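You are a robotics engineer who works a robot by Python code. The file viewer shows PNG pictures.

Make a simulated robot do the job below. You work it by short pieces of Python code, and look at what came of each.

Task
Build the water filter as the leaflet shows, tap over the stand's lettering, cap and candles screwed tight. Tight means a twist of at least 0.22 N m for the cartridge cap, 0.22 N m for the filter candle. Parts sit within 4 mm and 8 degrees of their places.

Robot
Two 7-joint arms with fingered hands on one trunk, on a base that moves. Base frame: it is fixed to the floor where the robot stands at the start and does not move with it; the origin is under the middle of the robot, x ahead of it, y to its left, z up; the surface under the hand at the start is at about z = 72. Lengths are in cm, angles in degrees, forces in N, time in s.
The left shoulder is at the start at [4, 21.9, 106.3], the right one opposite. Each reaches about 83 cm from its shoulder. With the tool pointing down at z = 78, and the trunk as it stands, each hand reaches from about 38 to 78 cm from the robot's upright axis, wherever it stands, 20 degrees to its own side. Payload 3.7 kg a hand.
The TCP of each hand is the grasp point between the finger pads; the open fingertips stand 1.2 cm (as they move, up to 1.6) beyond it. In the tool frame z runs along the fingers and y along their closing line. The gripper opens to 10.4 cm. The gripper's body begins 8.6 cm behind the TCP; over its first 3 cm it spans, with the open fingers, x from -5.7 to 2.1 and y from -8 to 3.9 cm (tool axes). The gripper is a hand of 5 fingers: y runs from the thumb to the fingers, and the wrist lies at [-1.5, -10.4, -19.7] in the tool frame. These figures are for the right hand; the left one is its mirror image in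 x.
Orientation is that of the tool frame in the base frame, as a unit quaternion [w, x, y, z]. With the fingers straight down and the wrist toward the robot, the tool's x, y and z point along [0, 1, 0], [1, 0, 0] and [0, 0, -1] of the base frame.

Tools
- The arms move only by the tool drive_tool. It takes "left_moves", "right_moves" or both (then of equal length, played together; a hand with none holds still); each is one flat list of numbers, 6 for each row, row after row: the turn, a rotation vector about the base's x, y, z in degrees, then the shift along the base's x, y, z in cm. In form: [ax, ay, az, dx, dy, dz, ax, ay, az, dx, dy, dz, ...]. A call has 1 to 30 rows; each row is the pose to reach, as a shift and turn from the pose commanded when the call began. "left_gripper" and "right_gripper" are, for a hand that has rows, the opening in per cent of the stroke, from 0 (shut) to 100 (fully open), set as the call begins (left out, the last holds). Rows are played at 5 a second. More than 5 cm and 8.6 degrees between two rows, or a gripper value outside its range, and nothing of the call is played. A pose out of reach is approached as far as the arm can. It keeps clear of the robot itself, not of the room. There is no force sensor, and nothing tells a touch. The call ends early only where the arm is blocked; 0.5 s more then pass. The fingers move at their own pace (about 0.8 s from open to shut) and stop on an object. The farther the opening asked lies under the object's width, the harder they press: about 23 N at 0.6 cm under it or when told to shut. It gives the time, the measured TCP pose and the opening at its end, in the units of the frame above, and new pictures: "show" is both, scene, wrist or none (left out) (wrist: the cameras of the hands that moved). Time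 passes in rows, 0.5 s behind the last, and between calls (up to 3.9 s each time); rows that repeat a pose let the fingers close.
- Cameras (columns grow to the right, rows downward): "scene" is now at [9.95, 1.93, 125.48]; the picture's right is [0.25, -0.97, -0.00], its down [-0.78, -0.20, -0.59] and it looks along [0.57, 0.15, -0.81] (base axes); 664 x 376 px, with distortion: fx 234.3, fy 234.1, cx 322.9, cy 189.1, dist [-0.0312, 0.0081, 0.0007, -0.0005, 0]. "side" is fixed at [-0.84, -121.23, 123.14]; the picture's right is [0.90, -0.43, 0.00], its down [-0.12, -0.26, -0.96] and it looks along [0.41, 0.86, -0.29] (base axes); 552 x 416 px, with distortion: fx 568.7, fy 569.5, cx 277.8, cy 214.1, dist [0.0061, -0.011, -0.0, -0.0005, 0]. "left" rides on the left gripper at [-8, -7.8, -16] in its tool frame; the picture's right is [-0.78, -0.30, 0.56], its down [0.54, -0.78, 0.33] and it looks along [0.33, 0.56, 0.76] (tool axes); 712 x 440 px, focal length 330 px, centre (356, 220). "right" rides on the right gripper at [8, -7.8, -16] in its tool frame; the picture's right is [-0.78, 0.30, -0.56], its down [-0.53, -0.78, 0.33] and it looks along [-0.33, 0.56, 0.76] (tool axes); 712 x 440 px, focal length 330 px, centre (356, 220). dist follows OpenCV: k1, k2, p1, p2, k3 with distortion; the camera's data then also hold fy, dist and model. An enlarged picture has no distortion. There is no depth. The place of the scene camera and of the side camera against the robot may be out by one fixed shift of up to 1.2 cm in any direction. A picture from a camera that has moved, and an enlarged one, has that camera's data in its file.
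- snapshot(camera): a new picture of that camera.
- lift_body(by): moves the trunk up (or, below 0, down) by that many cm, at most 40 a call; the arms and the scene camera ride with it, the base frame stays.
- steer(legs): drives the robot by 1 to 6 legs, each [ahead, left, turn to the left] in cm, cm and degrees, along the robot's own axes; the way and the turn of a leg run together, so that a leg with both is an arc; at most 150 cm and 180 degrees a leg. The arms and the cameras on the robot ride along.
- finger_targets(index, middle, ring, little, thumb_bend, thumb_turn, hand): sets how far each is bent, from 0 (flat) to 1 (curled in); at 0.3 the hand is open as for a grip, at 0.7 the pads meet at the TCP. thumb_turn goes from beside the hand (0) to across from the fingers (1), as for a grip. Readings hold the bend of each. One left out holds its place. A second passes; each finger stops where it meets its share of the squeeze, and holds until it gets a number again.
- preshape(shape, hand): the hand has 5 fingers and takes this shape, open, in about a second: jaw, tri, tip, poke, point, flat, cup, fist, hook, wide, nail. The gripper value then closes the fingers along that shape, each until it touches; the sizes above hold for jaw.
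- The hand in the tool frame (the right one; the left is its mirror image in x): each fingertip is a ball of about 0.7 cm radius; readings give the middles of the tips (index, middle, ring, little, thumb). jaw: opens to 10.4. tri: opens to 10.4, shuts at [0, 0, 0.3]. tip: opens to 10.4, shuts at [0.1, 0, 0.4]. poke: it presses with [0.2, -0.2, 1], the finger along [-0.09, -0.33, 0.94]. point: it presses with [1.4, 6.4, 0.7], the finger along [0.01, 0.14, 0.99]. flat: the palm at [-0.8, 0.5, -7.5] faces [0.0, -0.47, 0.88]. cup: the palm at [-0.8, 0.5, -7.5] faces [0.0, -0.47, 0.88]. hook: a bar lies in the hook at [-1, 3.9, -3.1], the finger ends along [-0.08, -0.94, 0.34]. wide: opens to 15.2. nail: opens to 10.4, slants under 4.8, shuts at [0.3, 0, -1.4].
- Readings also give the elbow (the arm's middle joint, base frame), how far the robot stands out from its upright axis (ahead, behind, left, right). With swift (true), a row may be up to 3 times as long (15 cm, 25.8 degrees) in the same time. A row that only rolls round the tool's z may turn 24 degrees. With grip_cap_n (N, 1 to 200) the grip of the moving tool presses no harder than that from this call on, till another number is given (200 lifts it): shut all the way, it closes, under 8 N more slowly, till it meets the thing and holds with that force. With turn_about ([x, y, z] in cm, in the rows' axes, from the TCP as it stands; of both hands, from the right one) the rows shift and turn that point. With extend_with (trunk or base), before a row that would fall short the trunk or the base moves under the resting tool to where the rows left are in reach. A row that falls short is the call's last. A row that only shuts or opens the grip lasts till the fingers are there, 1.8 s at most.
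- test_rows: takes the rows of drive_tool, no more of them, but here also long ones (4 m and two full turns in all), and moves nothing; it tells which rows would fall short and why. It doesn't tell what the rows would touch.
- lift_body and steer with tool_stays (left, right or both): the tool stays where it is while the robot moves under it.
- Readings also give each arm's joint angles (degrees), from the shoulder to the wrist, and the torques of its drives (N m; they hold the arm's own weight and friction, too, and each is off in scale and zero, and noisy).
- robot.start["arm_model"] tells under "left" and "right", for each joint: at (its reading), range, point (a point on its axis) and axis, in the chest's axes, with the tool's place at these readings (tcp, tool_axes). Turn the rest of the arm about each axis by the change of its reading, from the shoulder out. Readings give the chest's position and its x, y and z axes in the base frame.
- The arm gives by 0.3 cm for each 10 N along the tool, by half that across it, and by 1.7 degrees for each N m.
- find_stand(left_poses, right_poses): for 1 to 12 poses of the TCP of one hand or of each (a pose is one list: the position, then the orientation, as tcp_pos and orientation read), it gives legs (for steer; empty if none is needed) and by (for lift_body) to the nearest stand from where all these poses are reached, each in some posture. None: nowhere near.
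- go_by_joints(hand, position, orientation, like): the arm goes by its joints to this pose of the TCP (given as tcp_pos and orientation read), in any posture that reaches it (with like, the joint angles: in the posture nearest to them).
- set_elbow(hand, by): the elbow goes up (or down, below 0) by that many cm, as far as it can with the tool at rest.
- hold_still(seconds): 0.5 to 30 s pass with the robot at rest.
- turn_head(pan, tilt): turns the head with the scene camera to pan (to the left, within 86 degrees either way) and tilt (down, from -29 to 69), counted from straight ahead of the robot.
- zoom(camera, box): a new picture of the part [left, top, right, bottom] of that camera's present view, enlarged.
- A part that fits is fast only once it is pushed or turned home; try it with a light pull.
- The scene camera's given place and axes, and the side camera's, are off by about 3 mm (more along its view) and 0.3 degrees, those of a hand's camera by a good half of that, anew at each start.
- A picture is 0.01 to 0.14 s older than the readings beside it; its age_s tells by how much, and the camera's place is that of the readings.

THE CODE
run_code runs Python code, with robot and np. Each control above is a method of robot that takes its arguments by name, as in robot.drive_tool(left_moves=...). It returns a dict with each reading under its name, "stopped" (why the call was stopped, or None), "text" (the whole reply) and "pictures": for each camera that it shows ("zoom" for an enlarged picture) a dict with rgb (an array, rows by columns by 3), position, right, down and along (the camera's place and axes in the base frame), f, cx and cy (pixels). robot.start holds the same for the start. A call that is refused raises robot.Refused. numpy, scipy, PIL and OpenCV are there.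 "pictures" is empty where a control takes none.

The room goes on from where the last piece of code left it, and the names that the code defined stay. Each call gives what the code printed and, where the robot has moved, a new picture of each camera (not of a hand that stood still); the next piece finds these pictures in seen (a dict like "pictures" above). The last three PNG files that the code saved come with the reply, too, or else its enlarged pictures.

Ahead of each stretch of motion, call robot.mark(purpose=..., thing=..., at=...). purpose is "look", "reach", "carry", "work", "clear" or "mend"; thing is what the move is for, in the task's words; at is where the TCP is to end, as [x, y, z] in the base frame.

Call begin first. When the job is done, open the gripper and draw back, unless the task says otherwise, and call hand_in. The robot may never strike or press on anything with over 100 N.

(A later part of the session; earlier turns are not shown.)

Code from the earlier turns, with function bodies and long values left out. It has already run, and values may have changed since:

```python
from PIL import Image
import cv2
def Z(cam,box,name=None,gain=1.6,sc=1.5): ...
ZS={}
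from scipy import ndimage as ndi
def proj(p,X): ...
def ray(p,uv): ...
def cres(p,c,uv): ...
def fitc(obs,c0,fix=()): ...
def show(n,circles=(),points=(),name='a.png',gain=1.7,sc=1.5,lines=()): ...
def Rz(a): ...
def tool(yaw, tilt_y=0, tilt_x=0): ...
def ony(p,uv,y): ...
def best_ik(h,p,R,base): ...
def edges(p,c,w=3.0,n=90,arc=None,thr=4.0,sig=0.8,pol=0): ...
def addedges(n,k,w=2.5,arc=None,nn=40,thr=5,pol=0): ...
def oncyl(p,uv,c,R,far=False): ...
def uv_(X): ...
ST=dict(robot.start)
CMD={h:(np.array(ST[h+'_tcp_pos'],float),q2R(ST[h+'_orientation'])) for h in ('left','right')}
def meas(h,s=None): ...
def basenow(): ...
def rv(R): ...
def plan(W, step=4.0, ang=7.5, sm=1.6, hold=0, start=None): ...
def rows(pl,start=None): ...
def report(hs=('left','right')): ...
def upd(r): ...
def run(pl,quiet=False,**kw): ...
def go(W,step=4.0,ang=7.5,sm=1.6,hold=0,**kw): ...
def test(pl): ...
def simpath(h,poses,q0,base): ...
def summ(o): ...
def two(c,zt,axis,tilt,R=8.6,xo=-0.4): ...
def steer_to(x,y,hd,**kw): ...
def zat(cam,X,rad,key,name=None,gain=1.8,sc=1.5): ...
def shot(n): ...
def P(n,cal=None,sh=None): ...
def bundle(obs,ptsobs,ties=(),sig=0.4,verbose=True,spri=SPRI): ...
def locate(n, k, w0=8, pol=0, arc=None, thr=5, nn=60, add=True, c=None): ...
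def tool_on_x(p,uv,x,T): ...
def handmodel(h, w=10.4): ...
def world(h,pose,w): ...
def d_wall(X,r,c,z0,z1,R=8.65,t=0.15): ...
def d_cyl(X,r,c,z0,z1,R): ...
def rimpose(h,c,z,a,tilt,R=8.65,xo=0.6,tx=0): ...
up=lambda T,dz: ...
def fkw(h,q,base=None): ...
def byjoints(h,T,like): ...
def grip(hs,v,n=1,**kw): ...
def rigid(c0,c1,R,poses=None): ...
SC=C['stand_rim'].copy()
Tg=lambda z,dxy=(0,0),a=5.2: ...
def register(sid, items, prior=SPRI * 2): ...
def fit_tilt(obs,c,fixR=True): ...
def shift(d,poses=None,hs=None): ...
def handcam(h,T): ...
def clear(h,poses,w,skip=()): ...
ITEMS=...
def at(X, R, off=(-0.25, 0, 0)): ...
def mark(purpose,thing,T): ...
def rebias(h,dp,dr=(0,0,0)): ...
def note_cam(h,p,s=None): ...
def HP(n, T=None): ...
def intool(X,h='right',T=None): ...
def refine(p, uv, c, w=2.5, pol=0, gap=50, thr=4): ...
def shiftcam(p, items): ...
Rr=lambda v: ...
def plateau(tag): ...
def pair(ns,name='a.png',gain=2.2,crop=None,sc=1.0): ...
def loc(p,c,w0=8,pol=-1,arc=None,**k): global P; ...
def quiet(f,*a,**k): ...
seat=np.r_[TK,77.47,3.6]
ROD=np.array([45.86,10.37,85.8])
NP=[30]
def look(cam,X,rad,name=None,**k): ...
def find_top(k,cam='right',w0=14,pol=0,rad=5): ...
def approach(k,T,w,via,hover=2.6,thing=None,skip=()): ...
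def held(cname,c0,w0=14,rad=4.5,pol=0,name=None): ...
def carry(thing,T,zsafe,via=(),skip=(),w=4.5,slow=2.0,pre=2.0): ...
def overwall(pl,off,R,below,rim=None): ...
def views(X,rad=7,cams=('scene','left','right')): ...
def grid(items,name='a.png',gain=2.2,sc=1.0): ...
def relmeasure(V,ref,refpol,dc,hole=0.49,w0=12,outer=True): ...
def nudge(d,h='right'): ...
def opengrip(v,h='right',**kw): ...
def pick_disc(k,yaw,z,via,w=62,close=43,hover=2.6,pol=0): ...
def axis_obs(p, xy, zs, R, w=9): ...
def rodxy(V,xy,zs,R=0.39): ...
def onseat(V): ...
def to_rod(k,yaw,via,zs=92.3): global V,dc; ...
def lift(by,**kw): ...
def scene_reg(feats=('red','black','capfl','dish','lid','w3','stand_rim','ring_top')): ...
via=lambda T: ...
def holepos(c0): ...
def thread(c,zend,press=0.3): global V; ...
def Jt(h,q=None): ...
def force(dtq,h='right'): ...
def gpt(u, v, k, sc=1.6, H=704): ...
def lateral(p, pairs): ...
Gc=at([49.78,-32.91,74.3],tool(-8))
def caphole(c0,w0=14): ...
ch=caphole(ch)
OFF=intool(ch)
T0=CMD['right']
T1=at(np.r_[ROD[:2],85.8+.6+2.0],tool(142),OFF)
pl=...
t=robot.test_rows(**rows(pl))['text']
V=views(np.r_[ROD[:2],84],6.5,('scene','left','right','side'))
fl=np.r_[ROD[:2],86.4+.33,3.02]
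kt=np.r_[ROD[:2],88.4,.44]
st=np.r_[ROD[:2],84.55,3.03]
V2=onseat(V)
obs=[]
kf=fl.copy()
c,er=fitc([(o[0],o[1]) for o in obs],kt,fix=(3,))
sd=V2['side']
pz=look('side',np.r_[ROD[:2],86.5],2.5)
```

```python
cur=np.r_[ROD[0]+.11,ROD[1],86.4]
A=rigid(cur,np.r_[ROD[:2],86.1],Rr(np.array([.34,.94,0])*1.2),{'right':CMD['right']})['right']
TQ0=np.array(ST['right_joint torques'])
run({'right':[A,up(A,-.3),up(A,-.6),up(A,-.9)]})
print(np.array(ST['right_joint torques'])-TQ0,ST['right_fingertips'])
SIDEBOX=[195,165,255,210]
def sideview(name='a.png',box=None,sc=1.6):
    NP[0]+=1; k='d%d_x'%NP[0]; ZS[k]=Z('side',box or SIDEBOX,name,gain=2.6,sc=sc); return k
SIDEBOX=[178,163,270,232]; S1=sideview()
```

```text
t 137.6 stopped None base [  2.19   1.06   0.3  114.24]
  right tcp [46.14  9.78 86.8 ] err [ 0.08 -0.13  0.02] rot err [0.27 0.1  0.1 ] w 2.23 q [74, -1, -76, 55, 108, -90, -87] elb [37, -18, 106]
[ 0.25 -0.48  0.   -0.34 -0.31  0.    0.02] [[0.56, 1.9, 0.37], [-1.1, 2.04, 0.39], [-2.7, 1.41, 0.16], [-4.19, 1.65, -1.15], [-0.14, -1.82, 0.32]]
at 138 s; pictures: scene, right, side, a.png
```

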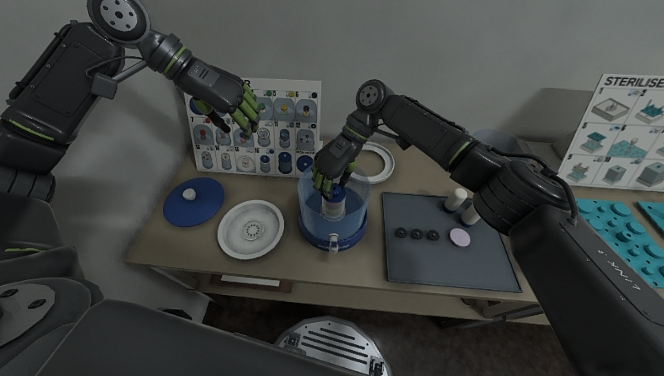

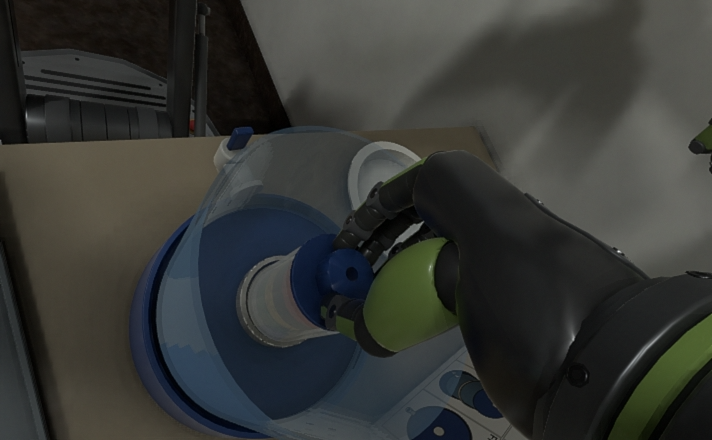

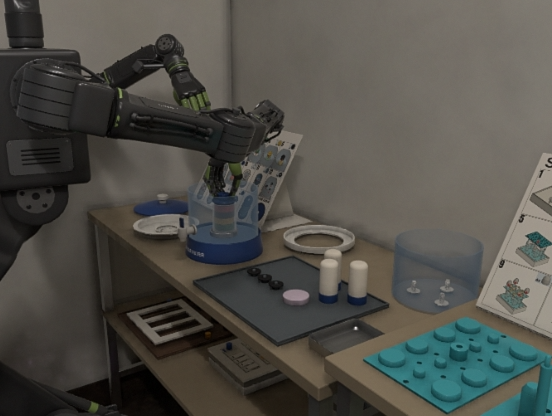

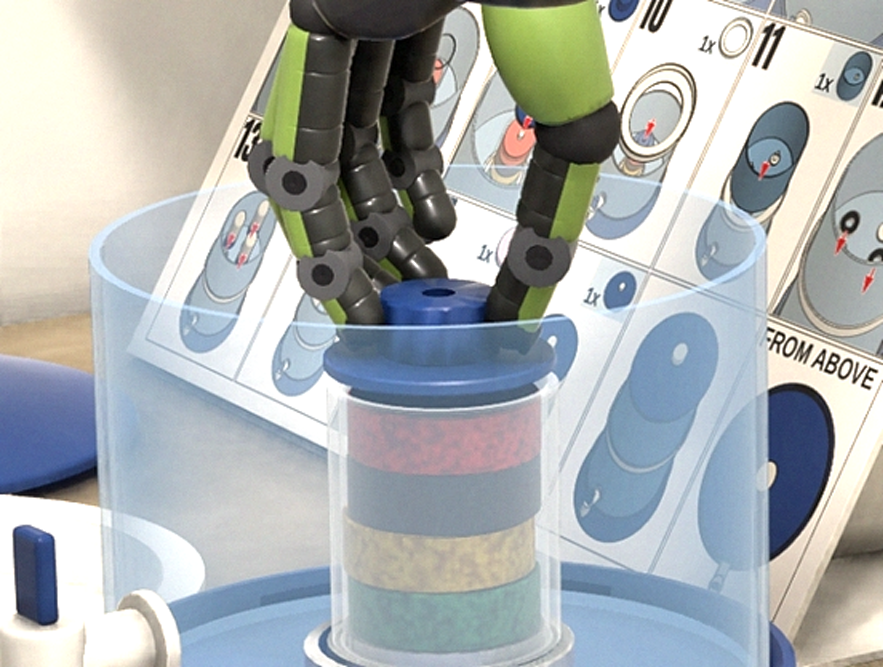

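```python
mark('work','cartridge cap',up(CMD['right'],-.5))
A=CMD['right']; run({'right':[up(A,-.25),up(A,-.5)]})
print(np.array(ST['right_joint torques'])-TQ0,ST['right_fingertips'])
S2=sideview(None); pair([S1,S2],crop=(180,150,380,417),gain=2.6,sc=2.4)
```

```text
t 138.2 stopped None base [  2.1    1.03   0.3  114.33]
  right tcp [46.2   9.86 86.73] err [ 0.14 -0.05  0.45] rot err [ 0.32 -0.01  0.1 ] w 2.24 q [74, -1, -76, 55, 107, -90, -87] elb [37, -19, 106]
[-2.22 -0.36 -1.24 -0.97 -0.8   0.02 -0.06] [[0.56, 1.9, 0.37], [-1.1, 2.04, 0.39], [-2.7, 1.41, 0.16], [-4.19, 1.65, -1.15], [-0.14, -1.82, 0.32]]
at 138 s; pictures: scene, side, a.png
```

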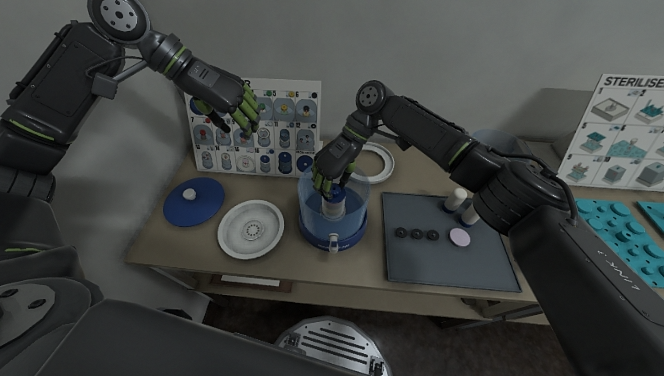

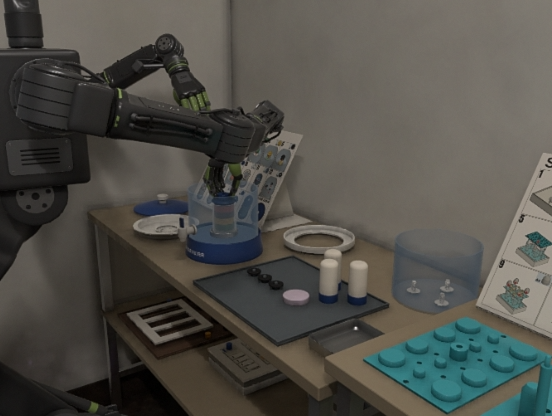

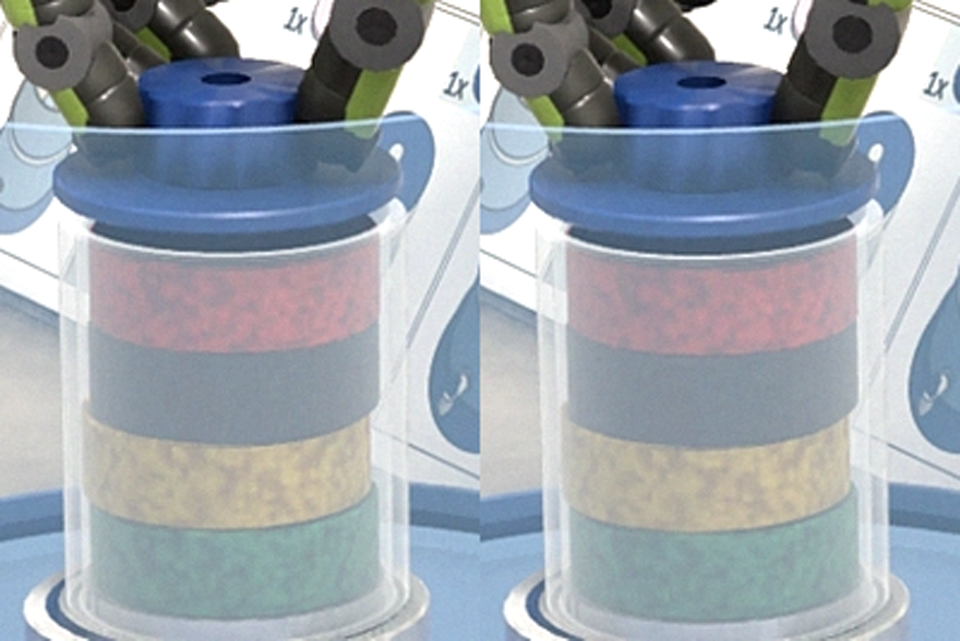

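```python
def yawof(R): return np.degrees(np.arctan2(R[1,1],R[0,1]))
def twist(ax,ang,dz=0,h='right',per=8.0,ease=True,z0=0,**kw):
    T0=CMD[h]; n=int(np.ceil(abs(ang)/per))+(1 if ease else 0); w=np.ones(n)
    if ease and n>2: w[0]=w[-1]=.5
    s=np.cumsum(w)/w.sum(); c=np.r_[ax[:2],0]; out=[]
    for t in s:
        R=Rz(ang*t); out.append((c+R@(T0[0]-c)+np.array([0,0,dz*t+z0]),R@T0[1]))
    return run({h:out},**kw)
def axis_cmd(hole=.44,zt=-0.42):
    X=CMD['right'][0]+CMD['right'][1]@np.array([-.15,.15,zt]); ch=caphole(np.r_[X,hole]); return ch
AX=axis_cmd(); print('axis',AX,'in tool',intool(AX))
twist(AX,-88,dz=-.03)
print(ST['right_joint torques'],ST['right_fingertips'])
S3=sideview(None); pair([S2,S3],crop=(180,150,380,417),gain=2.6,sc=2.4)
```

```text
axis [46.11 10.24 86.7   0.44] in tool [-0.28  0.17 -0.42]
t 141.1 stopped None base [  2.06   1.     0.3  114.41]
  right tcp [45.89 10.39 86.69] err [0.11 0.12 0.44] rot err [ 0.2  -0.31 -0.  ] w 2.18 q [70, 17, -83, 102, 52, -62, 34] elb [35, -29, 105]
[12.48, -0.08, 2.78, 0.45, -0.21, -0.14, -0.03] [[0.56, 1.9, 0.37], [-1.08, 1.92, 0.39], [-2.7, 1.41, 0.16], [-4.19, 1.65, -1.15], [-0.04, -1.88, 0.25]]
at 141 s; pictures: scene, right, side, a.png
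```

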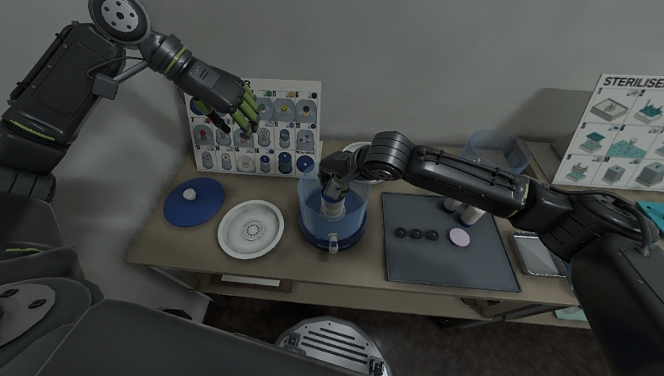

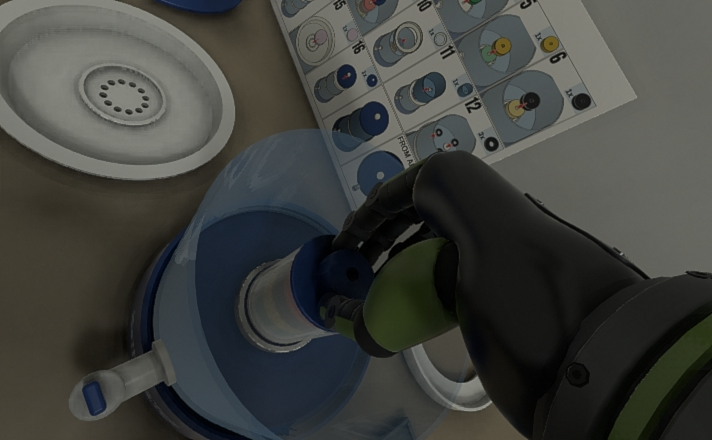

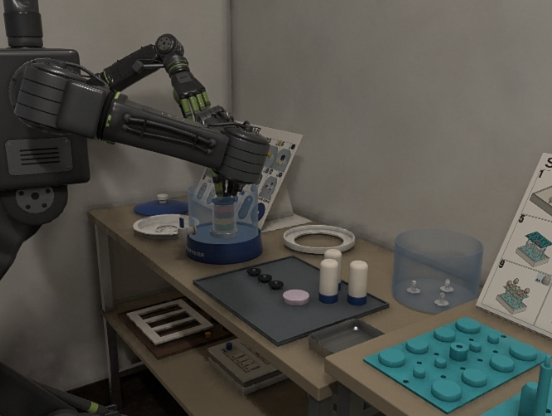

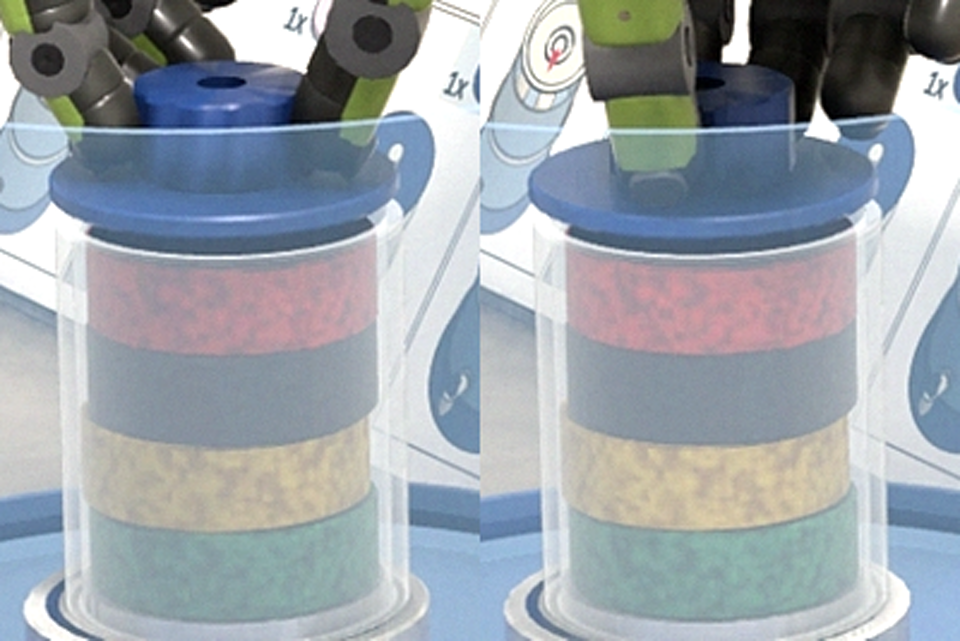

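```python
def gap(k,show_=False):
    # heights of the flange's lower edge and of the sleeve's rim on the near side, in the side camera
    p=P(k); im=ndi.gaussian_filter(p['rgb'].astype(float),(.6,1.5,0)); v=p['position'][:2]-ROD[:2]; a0=np.arctan2(v[1],v[0]); zs=np.arange(84.2,86.2,.01); prof=0
    for da in np.radians(np.arange(-25,26,5)):
        X=np.stack([np.full_like(zs,ROD[0]+3.02*np.cos(a0+da)),np.full_like(zs,ROD[1]+3.02*np.sin(a0+da)),zs],1); q=proj(p,X)-.5
        prof=prof+np.stack([ndi.map_coordinates(im[...,j],[q[:,1],q[:,0]],order=1) for j in range(3)],1)/11
    b=prof[:,2]-prof[:,0]; top=b[zs>85.0].max(); zf=zs[np.argmax((b>top*.72)&(zs>84.75))]
    lum=prof.sum(1); zw=zs[np.argmax(np.where(zs<85.0,lum,0))]
    if show_: print(np.c_[zs,prof][::6].round(1).tolist())
    return round(zf,2),round(zw,2)
print(gap(S1),gap(S2),gap(S3))
twist(AX,-76,dz=-.02)
print(ST['right_joint torques'],ST['right_fingertips'])
S4=sideview(None); print(gap(S4)); pair([S3,S4],crop=(180,150,380,417),gain=2.6,sc=2.4)
```

```text
(np.float64(85.3), np.float64(84.9)) (np.float64(85.23), np.float64(84.85)) (np.float64(85.2), np.float64(84.87))
t 143.6 stopped None base [  2.1    1.24   0.3  114.38]
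  right tcp [46.04 10.66 86.57] err [-0.02  0.1   0.34] rot err [-0.07 -0.42  0.24] w 2.17 q [68, -5, -84, 92, 30, -112, 106] elb [35, -16, 103]
[11.02, -2.01, 2.87, 0.19, 0.02, 0.06, 0.0] [[0.56, 1.9, 0.37], [-1.08, 1.92, 0.39], [-2.7, 1.41, 0.16], [-4.19, 1.65, -1.15], [-0.04, -1.88, 0.25]]
(np.float64(85.14), np.float64(84.88))
at 144 s; pictures: scene, right, side, a.png
```

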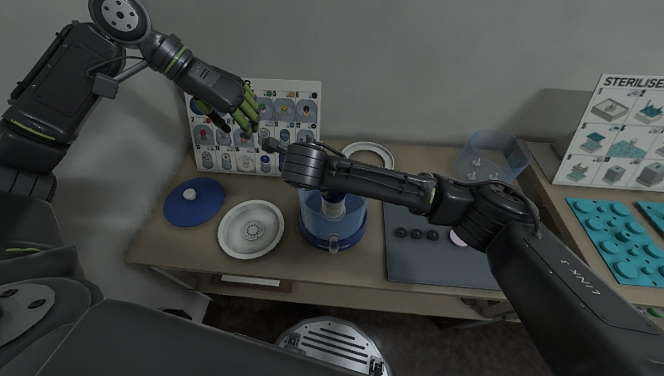

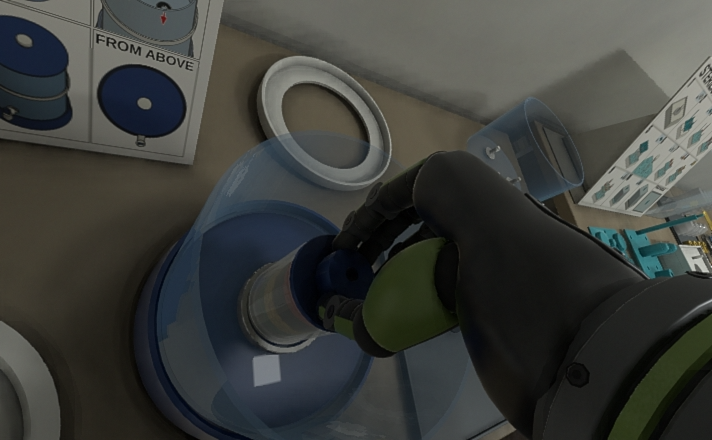

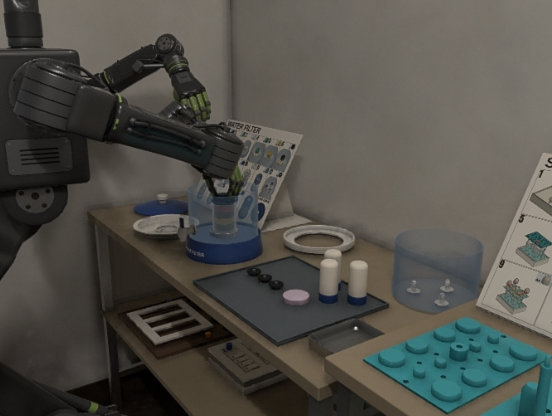

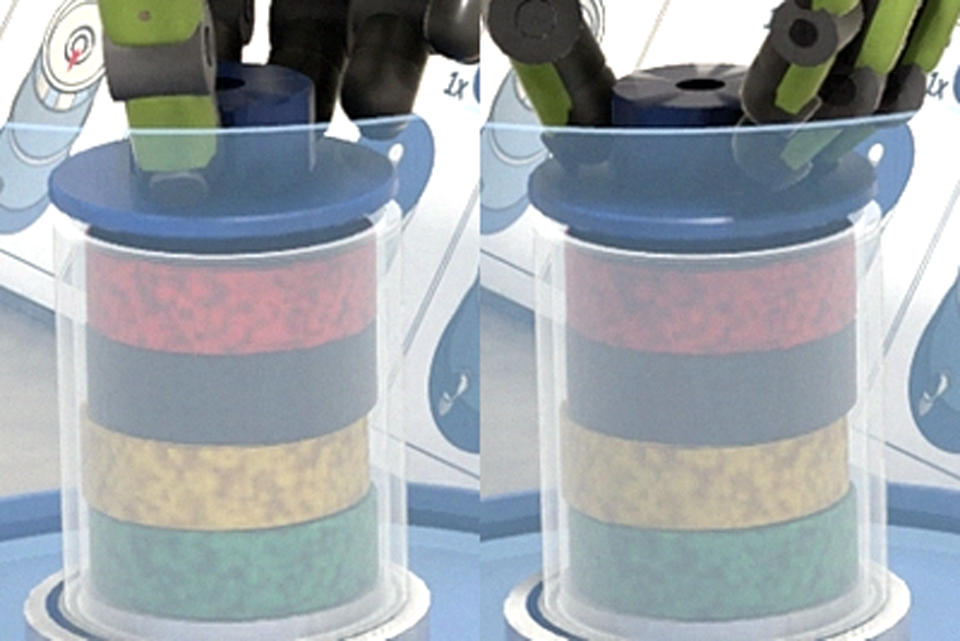

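```python
def back(ax,z,yaw1,w,off=(-.25,.1,0),lift_=0.6,unload=.4):
    # open, swing the hand back about the axis, and come down again
    T0=CMD['right']; run({'right':[up(T0,unload)]},right_gripper=w,quiet=True)
    y0=yawof(CMD['right'][1]); n=int(np.ceil(abs(yaw1-y0)/8.0))+1; ww=np.ones(n); ww[0]=ww[-1]=.5; s=np.cumsum(ww)/ww.sum(); out=[]
    T0=CMD['right']; Tn=at(np.r_[ax[:2],z],tool(y0),off); dp=T0[0]-Tn[0]; dr=rv(T0[1]@Tn[1].T)
    for i,t in enumerate(s):
        k=max(0,1-(i+1)/4); T=at(np.r_[ax[:2],z+lift_*min(1,(i+1)/2,(n-1-i)/2)],tool(y0+(yaw1-y0)*t),off)
        out.append((T[0]+dp*k,Rr(dr*k)@T[1]))
    return run({'right':out},quiet=True)
def regrip(zknob,z,off=(-.25,.1,0)):
    ch=caphole(np.r_[ROD[:2],zknob-(meas('right')[0][2]-CMD['right'][0][2])*.5,.44]); o=intool(ch); print('cap in tool',o)
    d=CMD['right'][1]@np.r_[o[:2]-np.array(off[:2]),0]; d[2]=0
    if np.linalg.norm(d)>0.35: raise RuntimeError('cap not centred')
    if np.linalg.norm(d)>0.12: run({'right':[nudge(d)]},quiet=True)
    grip(['right'],0); return ch
back(ROD,86.42,145,44)
ch=regrip(86.9,86.42); S5=sideview(None); print(gap(S5))
AX=ch; run({'right':[nudge([0,0,-.45])]},quiet=True); print('pressed',ST['right_joint torques'])
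twist(AX,-162,dz=-.12)
print(ST['right_joint torques'],ST['right_fingertips'])
S6=sideview(None); print(gap(S6)); pair([S5,S6],crop=(180,150,380,417),gain=2.6,sc=2.4)
```

```text
cap in tool [-0.33  0.23 -0.42]
t 151.5 stopped None base [  2.29   1.05   0.3  114.56]
  right tcp [45.92 10.21 86.5 ] err [0.04 0.12 0.08] rot err [0.25 0.52 0.13] w 3.81 q [76, -2, -82, 54, 111, -89, -91] elb [37, -18, 108]
  tips [[0.67, 2.56, 0.44], [-1.05, 2.1, 0.45], [-2.7, 1.73, 0.09], [-4.32, 2.43, -1.17], [0.01, -2.84, 0.23]]
(np.float64(85.18), np.float64(84.86))
pressed [12.7, -1.72, 1.67, 0.84, 0.36, 0.06, -0.04]
t 157.4 stopped None base [  1.99   1.13   0.3  114.2 ]
  right tcp [45.86 10.63 86.35] err [-0.06  0.    0.5 ] rot err [-0.28 -0.2   0.17] w 2.93 q [74, -3, -89, 93, 38, -106, 107] elb [36, -17, 105]
[10.77, -0.72, 2.16, -0.94, 0.15, 0.19, -0.04] [[0.48, 2.08, 0.22], [-1.14, 2.09, 0.22], [-2.7, 1.91, 0.09], [-4.36, 2.1, -1.18], [-0.11, -2.44, 0.26]]
(np.float64(85.1), np.float64(84.89))
at 157 s; pictures: scene, right, side, a.png
```

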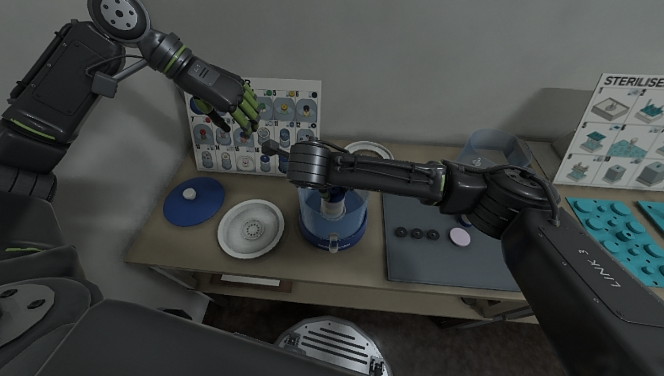

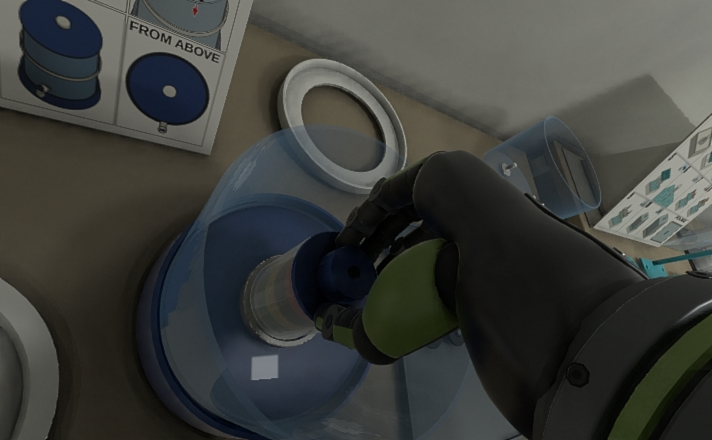

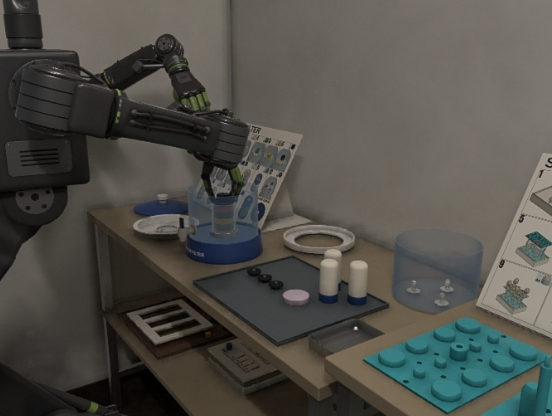

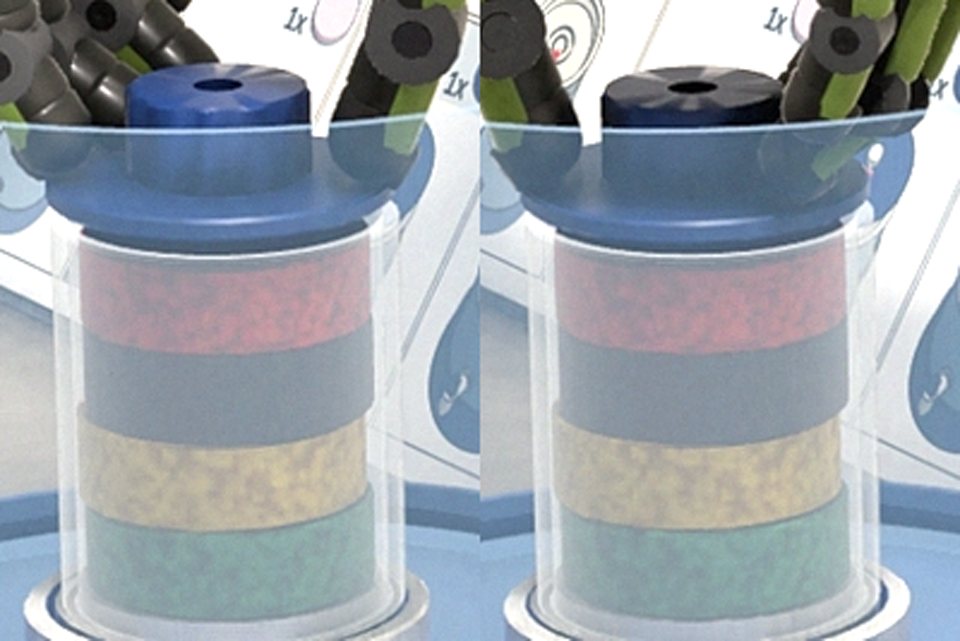

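```python
back(ROD,86.68,145,44,unload=.7)
ch=regrip(86.8,86.68); S7=sideview(None); print(gap(S7))
assert ST['right_gripper_width']<2.7
AX=ch; run({'right':[nudge([0,0,-.3]),nudge([0,0,-.6])]},quiet=True); print('pressed',ST['right_joint torques'])
twist(AX,-81,dz=-.06)
print(ST['right_joint torques'],ST['right_fingertips'])
S8=sideview(None); print(gap(S8)); pair([S7,S8],crop=(180,150,380,417),gain=2.6,sc=2.4)
```

```text
cap in tool [-0.56  0.3  -0.1 ]
Traceback (most recent call last):
  File "code84", line 3, in <module>
    ch=regrip(86.8,86.68); S7=sideview(None); print(gap(S7))
  File "code83", line 14, in regrip
    if np.linalg.norm(d)>0.35: raise RuntimeError('cap not centred')
                               ^^^^^^^^^^^^^^^^^^^^^^^^^^^^^^^^^^^^^
RuntimeError: cap not centred
at 163 s; pictures: scene, right, side, 435_zoom.png
```

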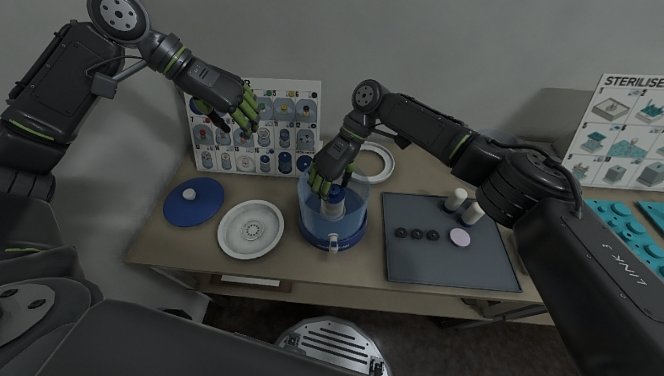

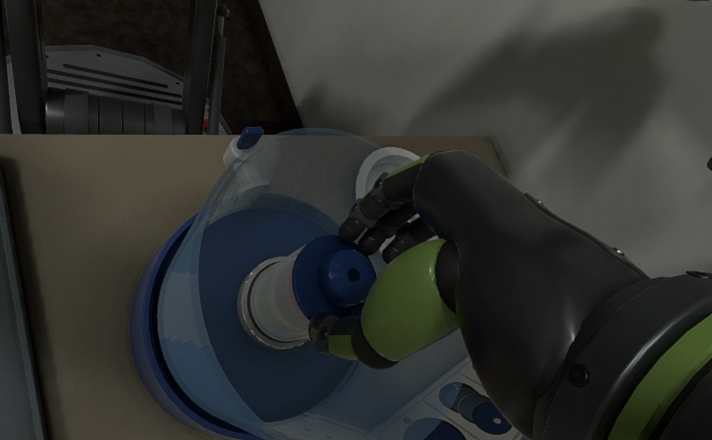

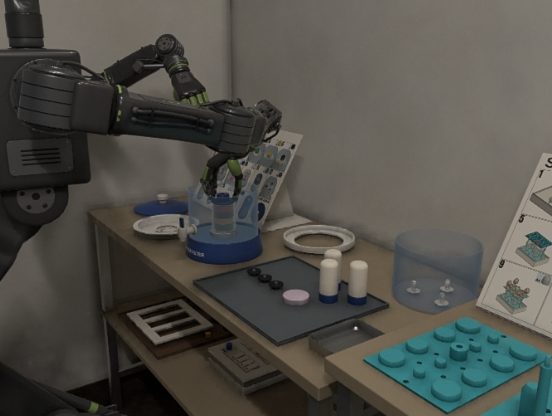

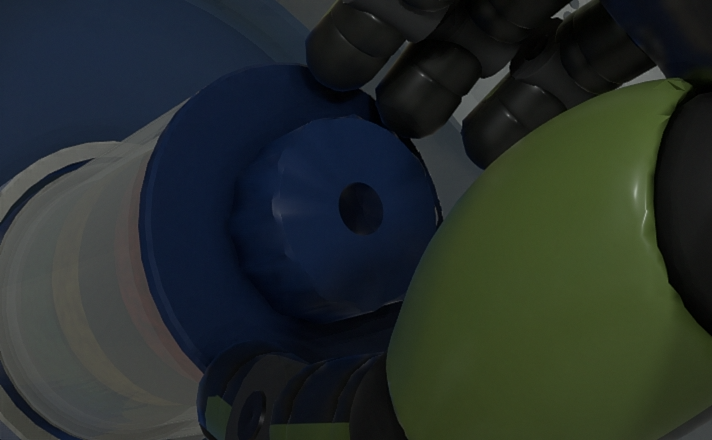

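```python
report(['right'])
sid=scene_reg(('dish','lid','w3','stand_rim','w1'))
V=views(np.r_[ROD[:2],83],7.5,('scene','left','right','side'))
for k in ('scene','left','right'): print(k,end=' '); loc(V[k],seat,w0=8)
kt=np.r_[ROD[:2],86.8,.44]
for k in ('scene','right'): e=quiet(loc,V[k],kt,w0=12,pol=1,thr=1.5,nn=30); print(k,'hole',len(e),fitc([(V[k],e)],kt,fix=(2,))[0])
grid([(V[k],[kt,seat,SC],[]) for k in ('scene','side')],sc=1.6)
```

```text
t 163.3 stopped None base [  2.34   1.06   0.3  114.34]
  right tcp [45.97 10.08 86.72] err [0.03 0.12 0.04] rot err [-0.06  0.36  0.03] w 4.56 q [77, -2, -83, 54, 112, -89, -90] elb [37, -18, 108]
shot s201 [ 0.05 -0.   -0.    0.03 -0.05  0.02] rms 0.33
scene d_tmp x 39 shift (np.float64(0.0), np.float64(0.0)) d [0.03 0.02 0.   0.02]
left d_tmp x 40 shift (np.float64(0.0), np.float64(0.0)) d [-0.   -0.03  0.    0.02]
right d_tmp x 30 shift (np.float64(1.0), np.float64(5.0)) d [0.19 0.04 0.   0.  ]
scene hole 30 [46.04 10.41 86.8   0.43]
right hole 30 [46.01 10.58 86.8   0.43]
at 163 s; pictures: a.png
```

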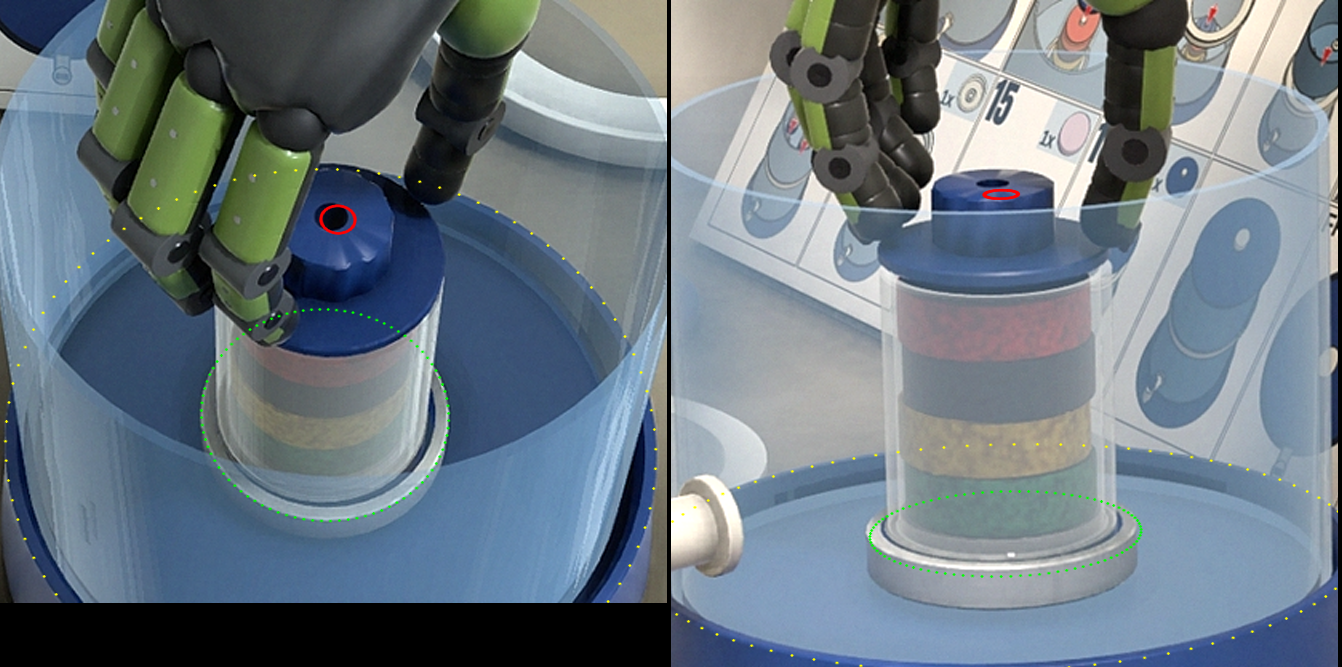

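```python
ROD[:2]=[45.93,10.37]
ch=regrip(86.93,86.68); S7=sideview(None); print(gap(S7))
assert ST['right_gripper_width']<2.8
AX=ch; run({'right':[nudge([0,0,-.3]),nudge([0,0,-.6])]},quiet=True); print('pressed',ST['right_joint torques'])
twist(AX,-81,dz=-.06)
print(ST['right_joint torques'],ST['right_fingertips'])
S8=sideview(None); print(gap(S8)); pair([S7,S8],crop=(180,150,380,417),gain=2.6,sc=2.4)
```

```text
cap in tool [-0.5   0.23 -0.23]
t 165.1 stopped None base [  2.32   1.07   0.3  114.34]
  right tcp [46.02 10.28 86.67] err [ 0.05  0.04 -0.01] rot err [-0.16  0.31 -0.08] w 2.4 q [77, -2, -83, 53, 112, -89, -90] elb [37, -18, 107]
  tips [[0.67, 2.03, 0.42], [-1.09, 1.79, 0.48], [-2.76, 1.58, 0.04], [-4.17, 1.76, -1.17], [-0.05, -2.17, 0.28]]
(np.float64(85.11), np.float64(84.86))
pressed [13.07, -1.82, 1.68, -0.08, -0.18, 0.66, -0.23]
t 168.6 stopped None base [  2.09   1.04   0.3  114.42]
  right tcp [45.84 10.54 86.57] err [0.08 0.02 0.55] rot err [ 0.39 -0.33  0.23] w 2.03 q [82, 17, -95, 98, 66, -48, 25] elb [37, -28, 110]
[12.03, -0.82, 3.57, 0.22, -0.1, 0.54, 0.04] [[0.67, 1.85, 0.38], [-1.15, 1.66, 0.44], [-2.77, 1.15, 0.05], [-4.2, 1.32, -1.19], [-0.05, -2.04, 0.37]]
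(np.float64(85.14), np.float64(84.9))
at 169 s; pictures: scene, right, side, a.png
```

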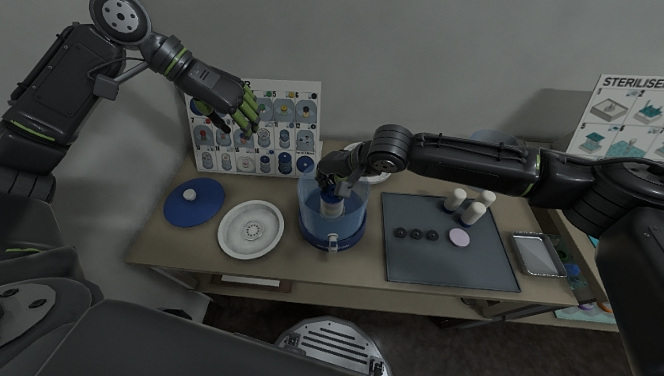

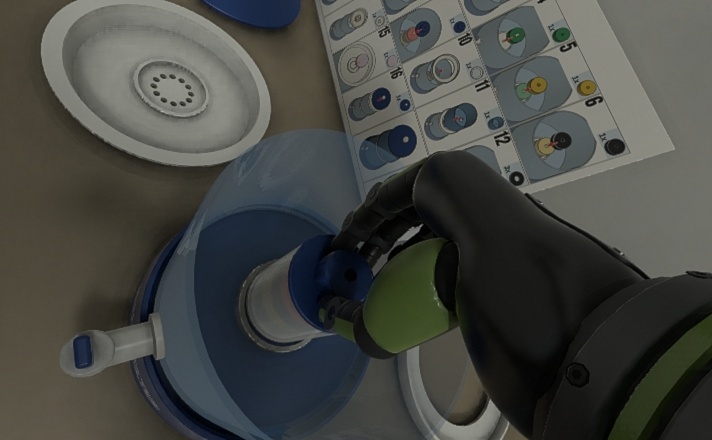

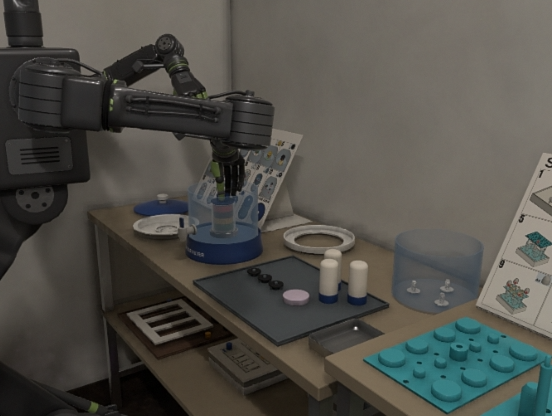

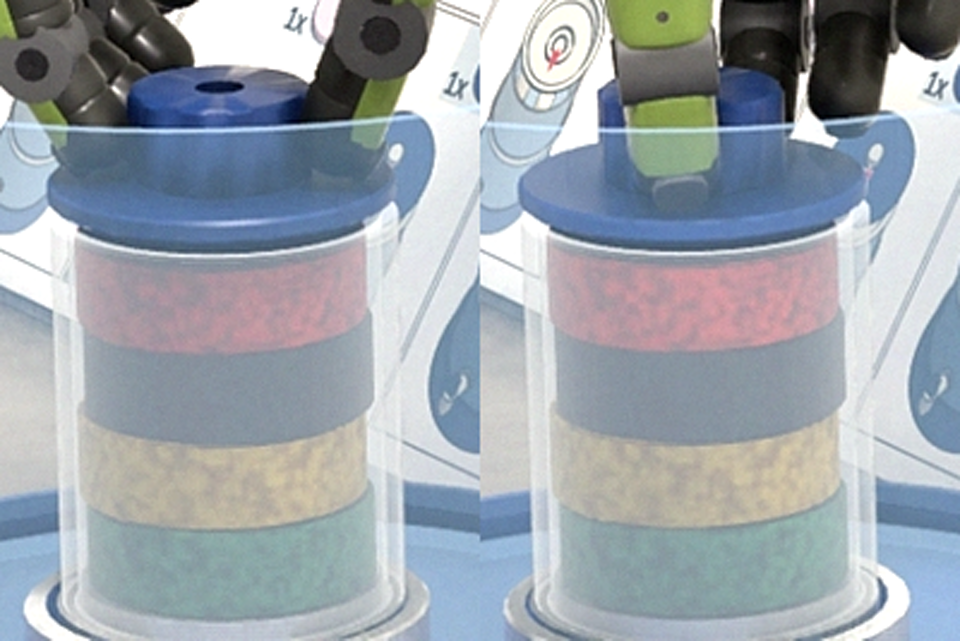

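```python
run({'right':[nudge([.12,-.05,0])]},quiet=True); AX=AX+np.array([.12,-.05,0,0])
twist(AX,-81,dz=-.06)
print(ST['right_joint torques'],ST['right_fingertips'])
S9=sideview(None); print(gap(S9)); pair([S4,S6,S9],crop=(180,150,380,417),gain=2.6,sc=2.4)
def holez(k):
    p=P(k); im=ndi.gaussian_filter(p['rgb'].astype(float).sum(2),(.7,2)); q=proj(p,np.r_[ROD[:2],87.1]).astype(int); sub=im[q[1]-9:q[1]+10,q[0]-14:q[0]+14]
    w=np.clip(np.percentile(sub,12)-sub,0,None); yy,xx=np.mgrid[:sub.shape[0],:sub.shape[1]]; u=np.array([(w*xx).sum()/w.sum()+q[0]-14+.5,(w*yy).sum()/w.sum()+q[1]-9+.5])
    d=ray(p,u); t=((ROD[:2]-p['position'][:2])@d[:2])/(d[:2]@d[:2]); X=p['position']+t*d; return round(X[2],3),round((X[:2]-ROD[:2])@np.array([.94,-.34]),2)
print([holez(k) for k in (S1,S2,S4,S5,S6,S7,S9)])
```

```text
t 172.0 stopped None base [  1.99   1.     0.3  114.21]
  right tcp [46.   10.8  86.47] err [-0.13  0.08  0.51] rot err [-0.28 -0.2  -0.09] w 2.0 q [75, -3, -90, 92, 40, -105, 108] elb [37, -17, 106]
[10.82, -1.58, 2.96, -0.66, 0.22, 1.02, 0.03] [[0.54, 1.75, 0.45], [-1.11, 1.76, 0.35], [-2.77, 1.15, 0.05], [-4.2, 1.32, -1.19], [0.02, -1.99, 0.3]]
(np.float64(85.1), np.float64(84.94))
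[(np.float64(87.21), np.float64(0.12)), (np.float64(87.152), np.float64(0.06)), (np.float64(87.099), np.float64(0.04)), (np.float64(87.105), np.float64(-0.01)), (np.float64(87.058), np.float64(-0.11)), (np.float64(87.068), np.float64(0.01)), (np.float64(87.066), np.float64(-0.07))]
at 172 s; pictures: scene, right, side, a.png
```

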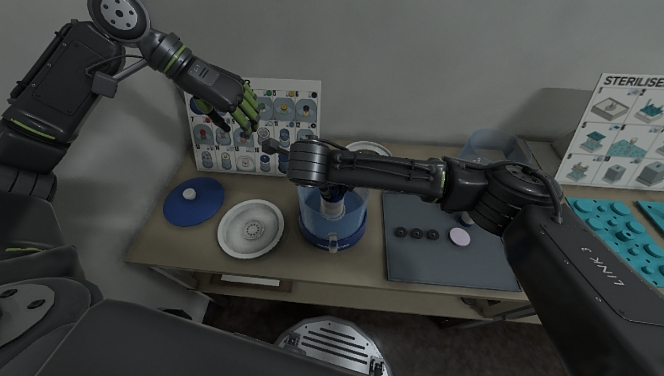

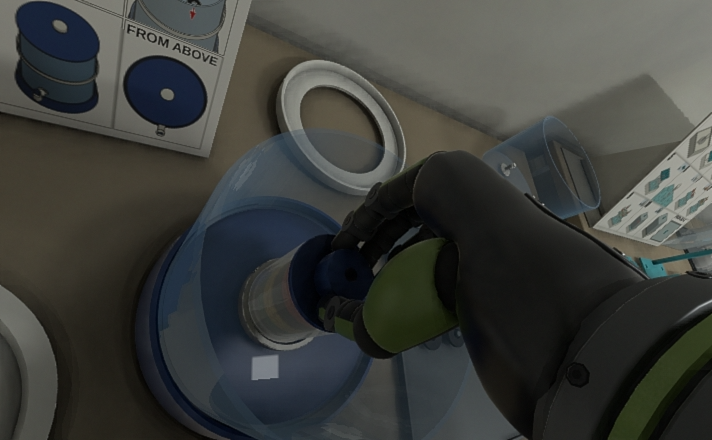

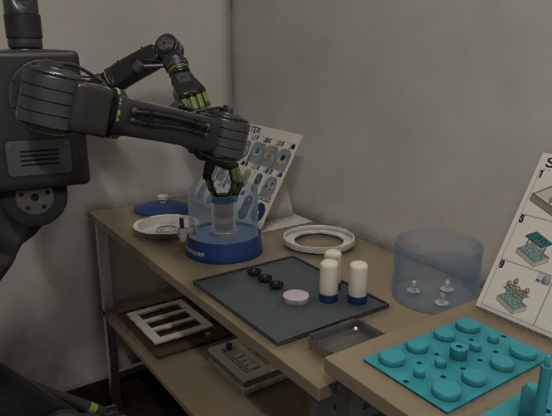

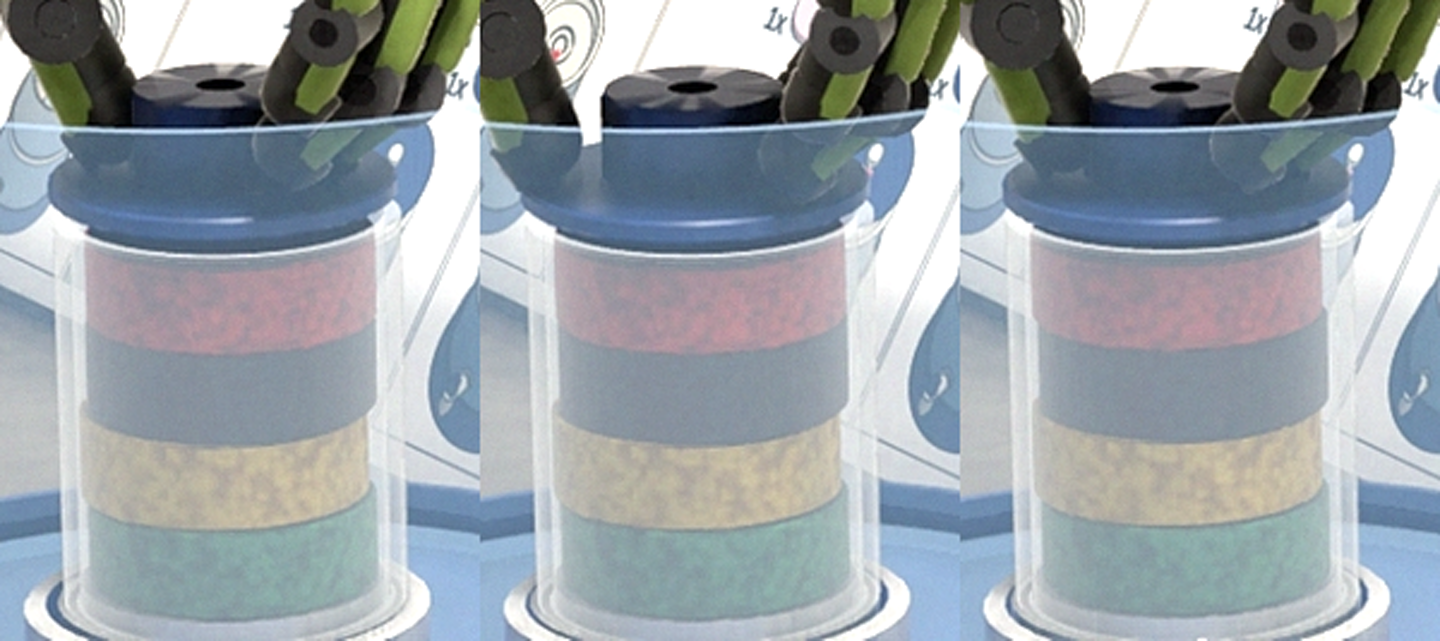

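```python
def unwrap(k,z0,z1,R=2.53):
    p=P(k); d,s,_=axis_obs(p,ROD,np.linspace(z0+.5,z1,7),R,w=7); c=ROD[:2]+d*s[:2]
    v=p['position'][:2]-c; a0=np.arctan2(v[1],v[0]); th=a0+np.radians(np.arange(-60,60.1,.5)); zs=np.linspace(z0,z1,24)
    T_,Z_=np.meshgrid(th,zs); q=proj(p,np.stack([c[0]+R*np.cos(T_),c[1]+R*np.sin(T_),Z_],-1))-.5
    im=ndi.map_coordinates(p['rgb'].astype(float).sum(2),[q[...,1],q[...,0]],order=3); im=ndi.gaussian_filter(im,(.8,1.5))-ndi.gaussian_filter(im,(8,12)); return im-im.mean(0)*0.7,d
def turned(k0,k1,zr=(79.9,81.1)):
    a,_=unwrap(k0,*zr); b,_=unwrap(k1,*zr); best=[]
    for s in range(-150,151):
        for dz in (-2,-1,0,1,2):
            A=a[3:-3,max(0,-s):a.shape[1]-max(0,s)]; B=b[3+dz:b.shape[0]-3+dz,max(0,s):b.shape[1]-max(0,-s)]
            best.append(((A*B).sum()/np.sqrt((A*A).sum()*(B*B).sum())*(A.shape[1]/a.shape[1])**.3,s*.5))
    c,s=max(best); return s,round(c,2)
for a,b in ((S2,S4),(S4,S6),(S6,S7),(S7,S8),(S8,S9)): print([turned(a,b,zr) for zr in ((78.3,79.5),(79.9,81.1),(83.1,84.3))])
def relgap(k):
    # flange's lower edge over the red disc's lower edge, on the near side
    p=P(k); im=ndi.gaussian_filter(p['rgb'].astype(float),(.5,1.5,0)); v=p['position'][:2]-ROD[:2]; a0=np.arctan2(v[1],v[0]); out=[]
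    for R,zs,ch_ in ((3.02,np.arange(84.9,85.45,.005),lambda f:f[:,2]-f[:,0]),(2.53,np.arange(82.5,83.4,.005),lambda f:f[:,0]-f[:,2]),(3.02,np.arange(84.6,85.1,.005),lambda f:-f[:,1])):
        prof=0
        for da in np.radians(np.arange(-20,21,4)):
            X=np.stack([np.full_like(zs,ROD[0]+R*np.cos(a0+da)),np.full_like(zs,ROD[1]+R*np.sin(a0+da)),zs],1); q=proj(p,X)-.5
            prof=prof+np.stack([ndi.map_coordinates(im[...,j],[q[:,1],q[:,0]],order=3) for j in range(3)],1)/11
        out.append(zs[np.argmax(np.gradient(ch_(prof)))])
    return np.round([out[0]-out[1],out[0]-out[2]],3)
print([relgap(k).tolist() for k in (S1,S2,S3,S4,S5,S6,S7,S8,S9)])
Image.fromarray(cv2.resize(np.clip(ZS[S9]['rgb'][185:275,190:360]*2.6,0,255).astype(np.uint8),None,fx=4,fy=4,interpolation=cv2.INTER_CUBIC)).save('a.png')
```

```text
[(-2.0, np.float64(0.79)), (-1.5, np.float64(0.9)), (-1.5, np.float64(0.83))]
[(-3.0, np.float64(0.82)), (-3.0, np.float64(0.91)), (-3.5, np.float64(0.81))]
[(0.0, np.float64(0.82)), (-0.5, np.float64(0.93)), (-0.5, np.float64(0.85))]
[(-2.0, np.float64(0.8)), (-1.5, np.float64(0.93)), (-2.0, np.float64(0.87))]
[(-0.5, np.float64(0.81)), (0.0, np.float64(0.91)), (-0.5, np.float64(0.83))]
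[[2.29, 0.355], [2.245, 0.32], [2.225, 0.295], [1.955, 0.015], [2.185, 0.255], [1.95, 0.02], [1.94, 0.015], [2.12, 0.19], [1.965, 0.025]]
at 172 s; pictures: a.png
```

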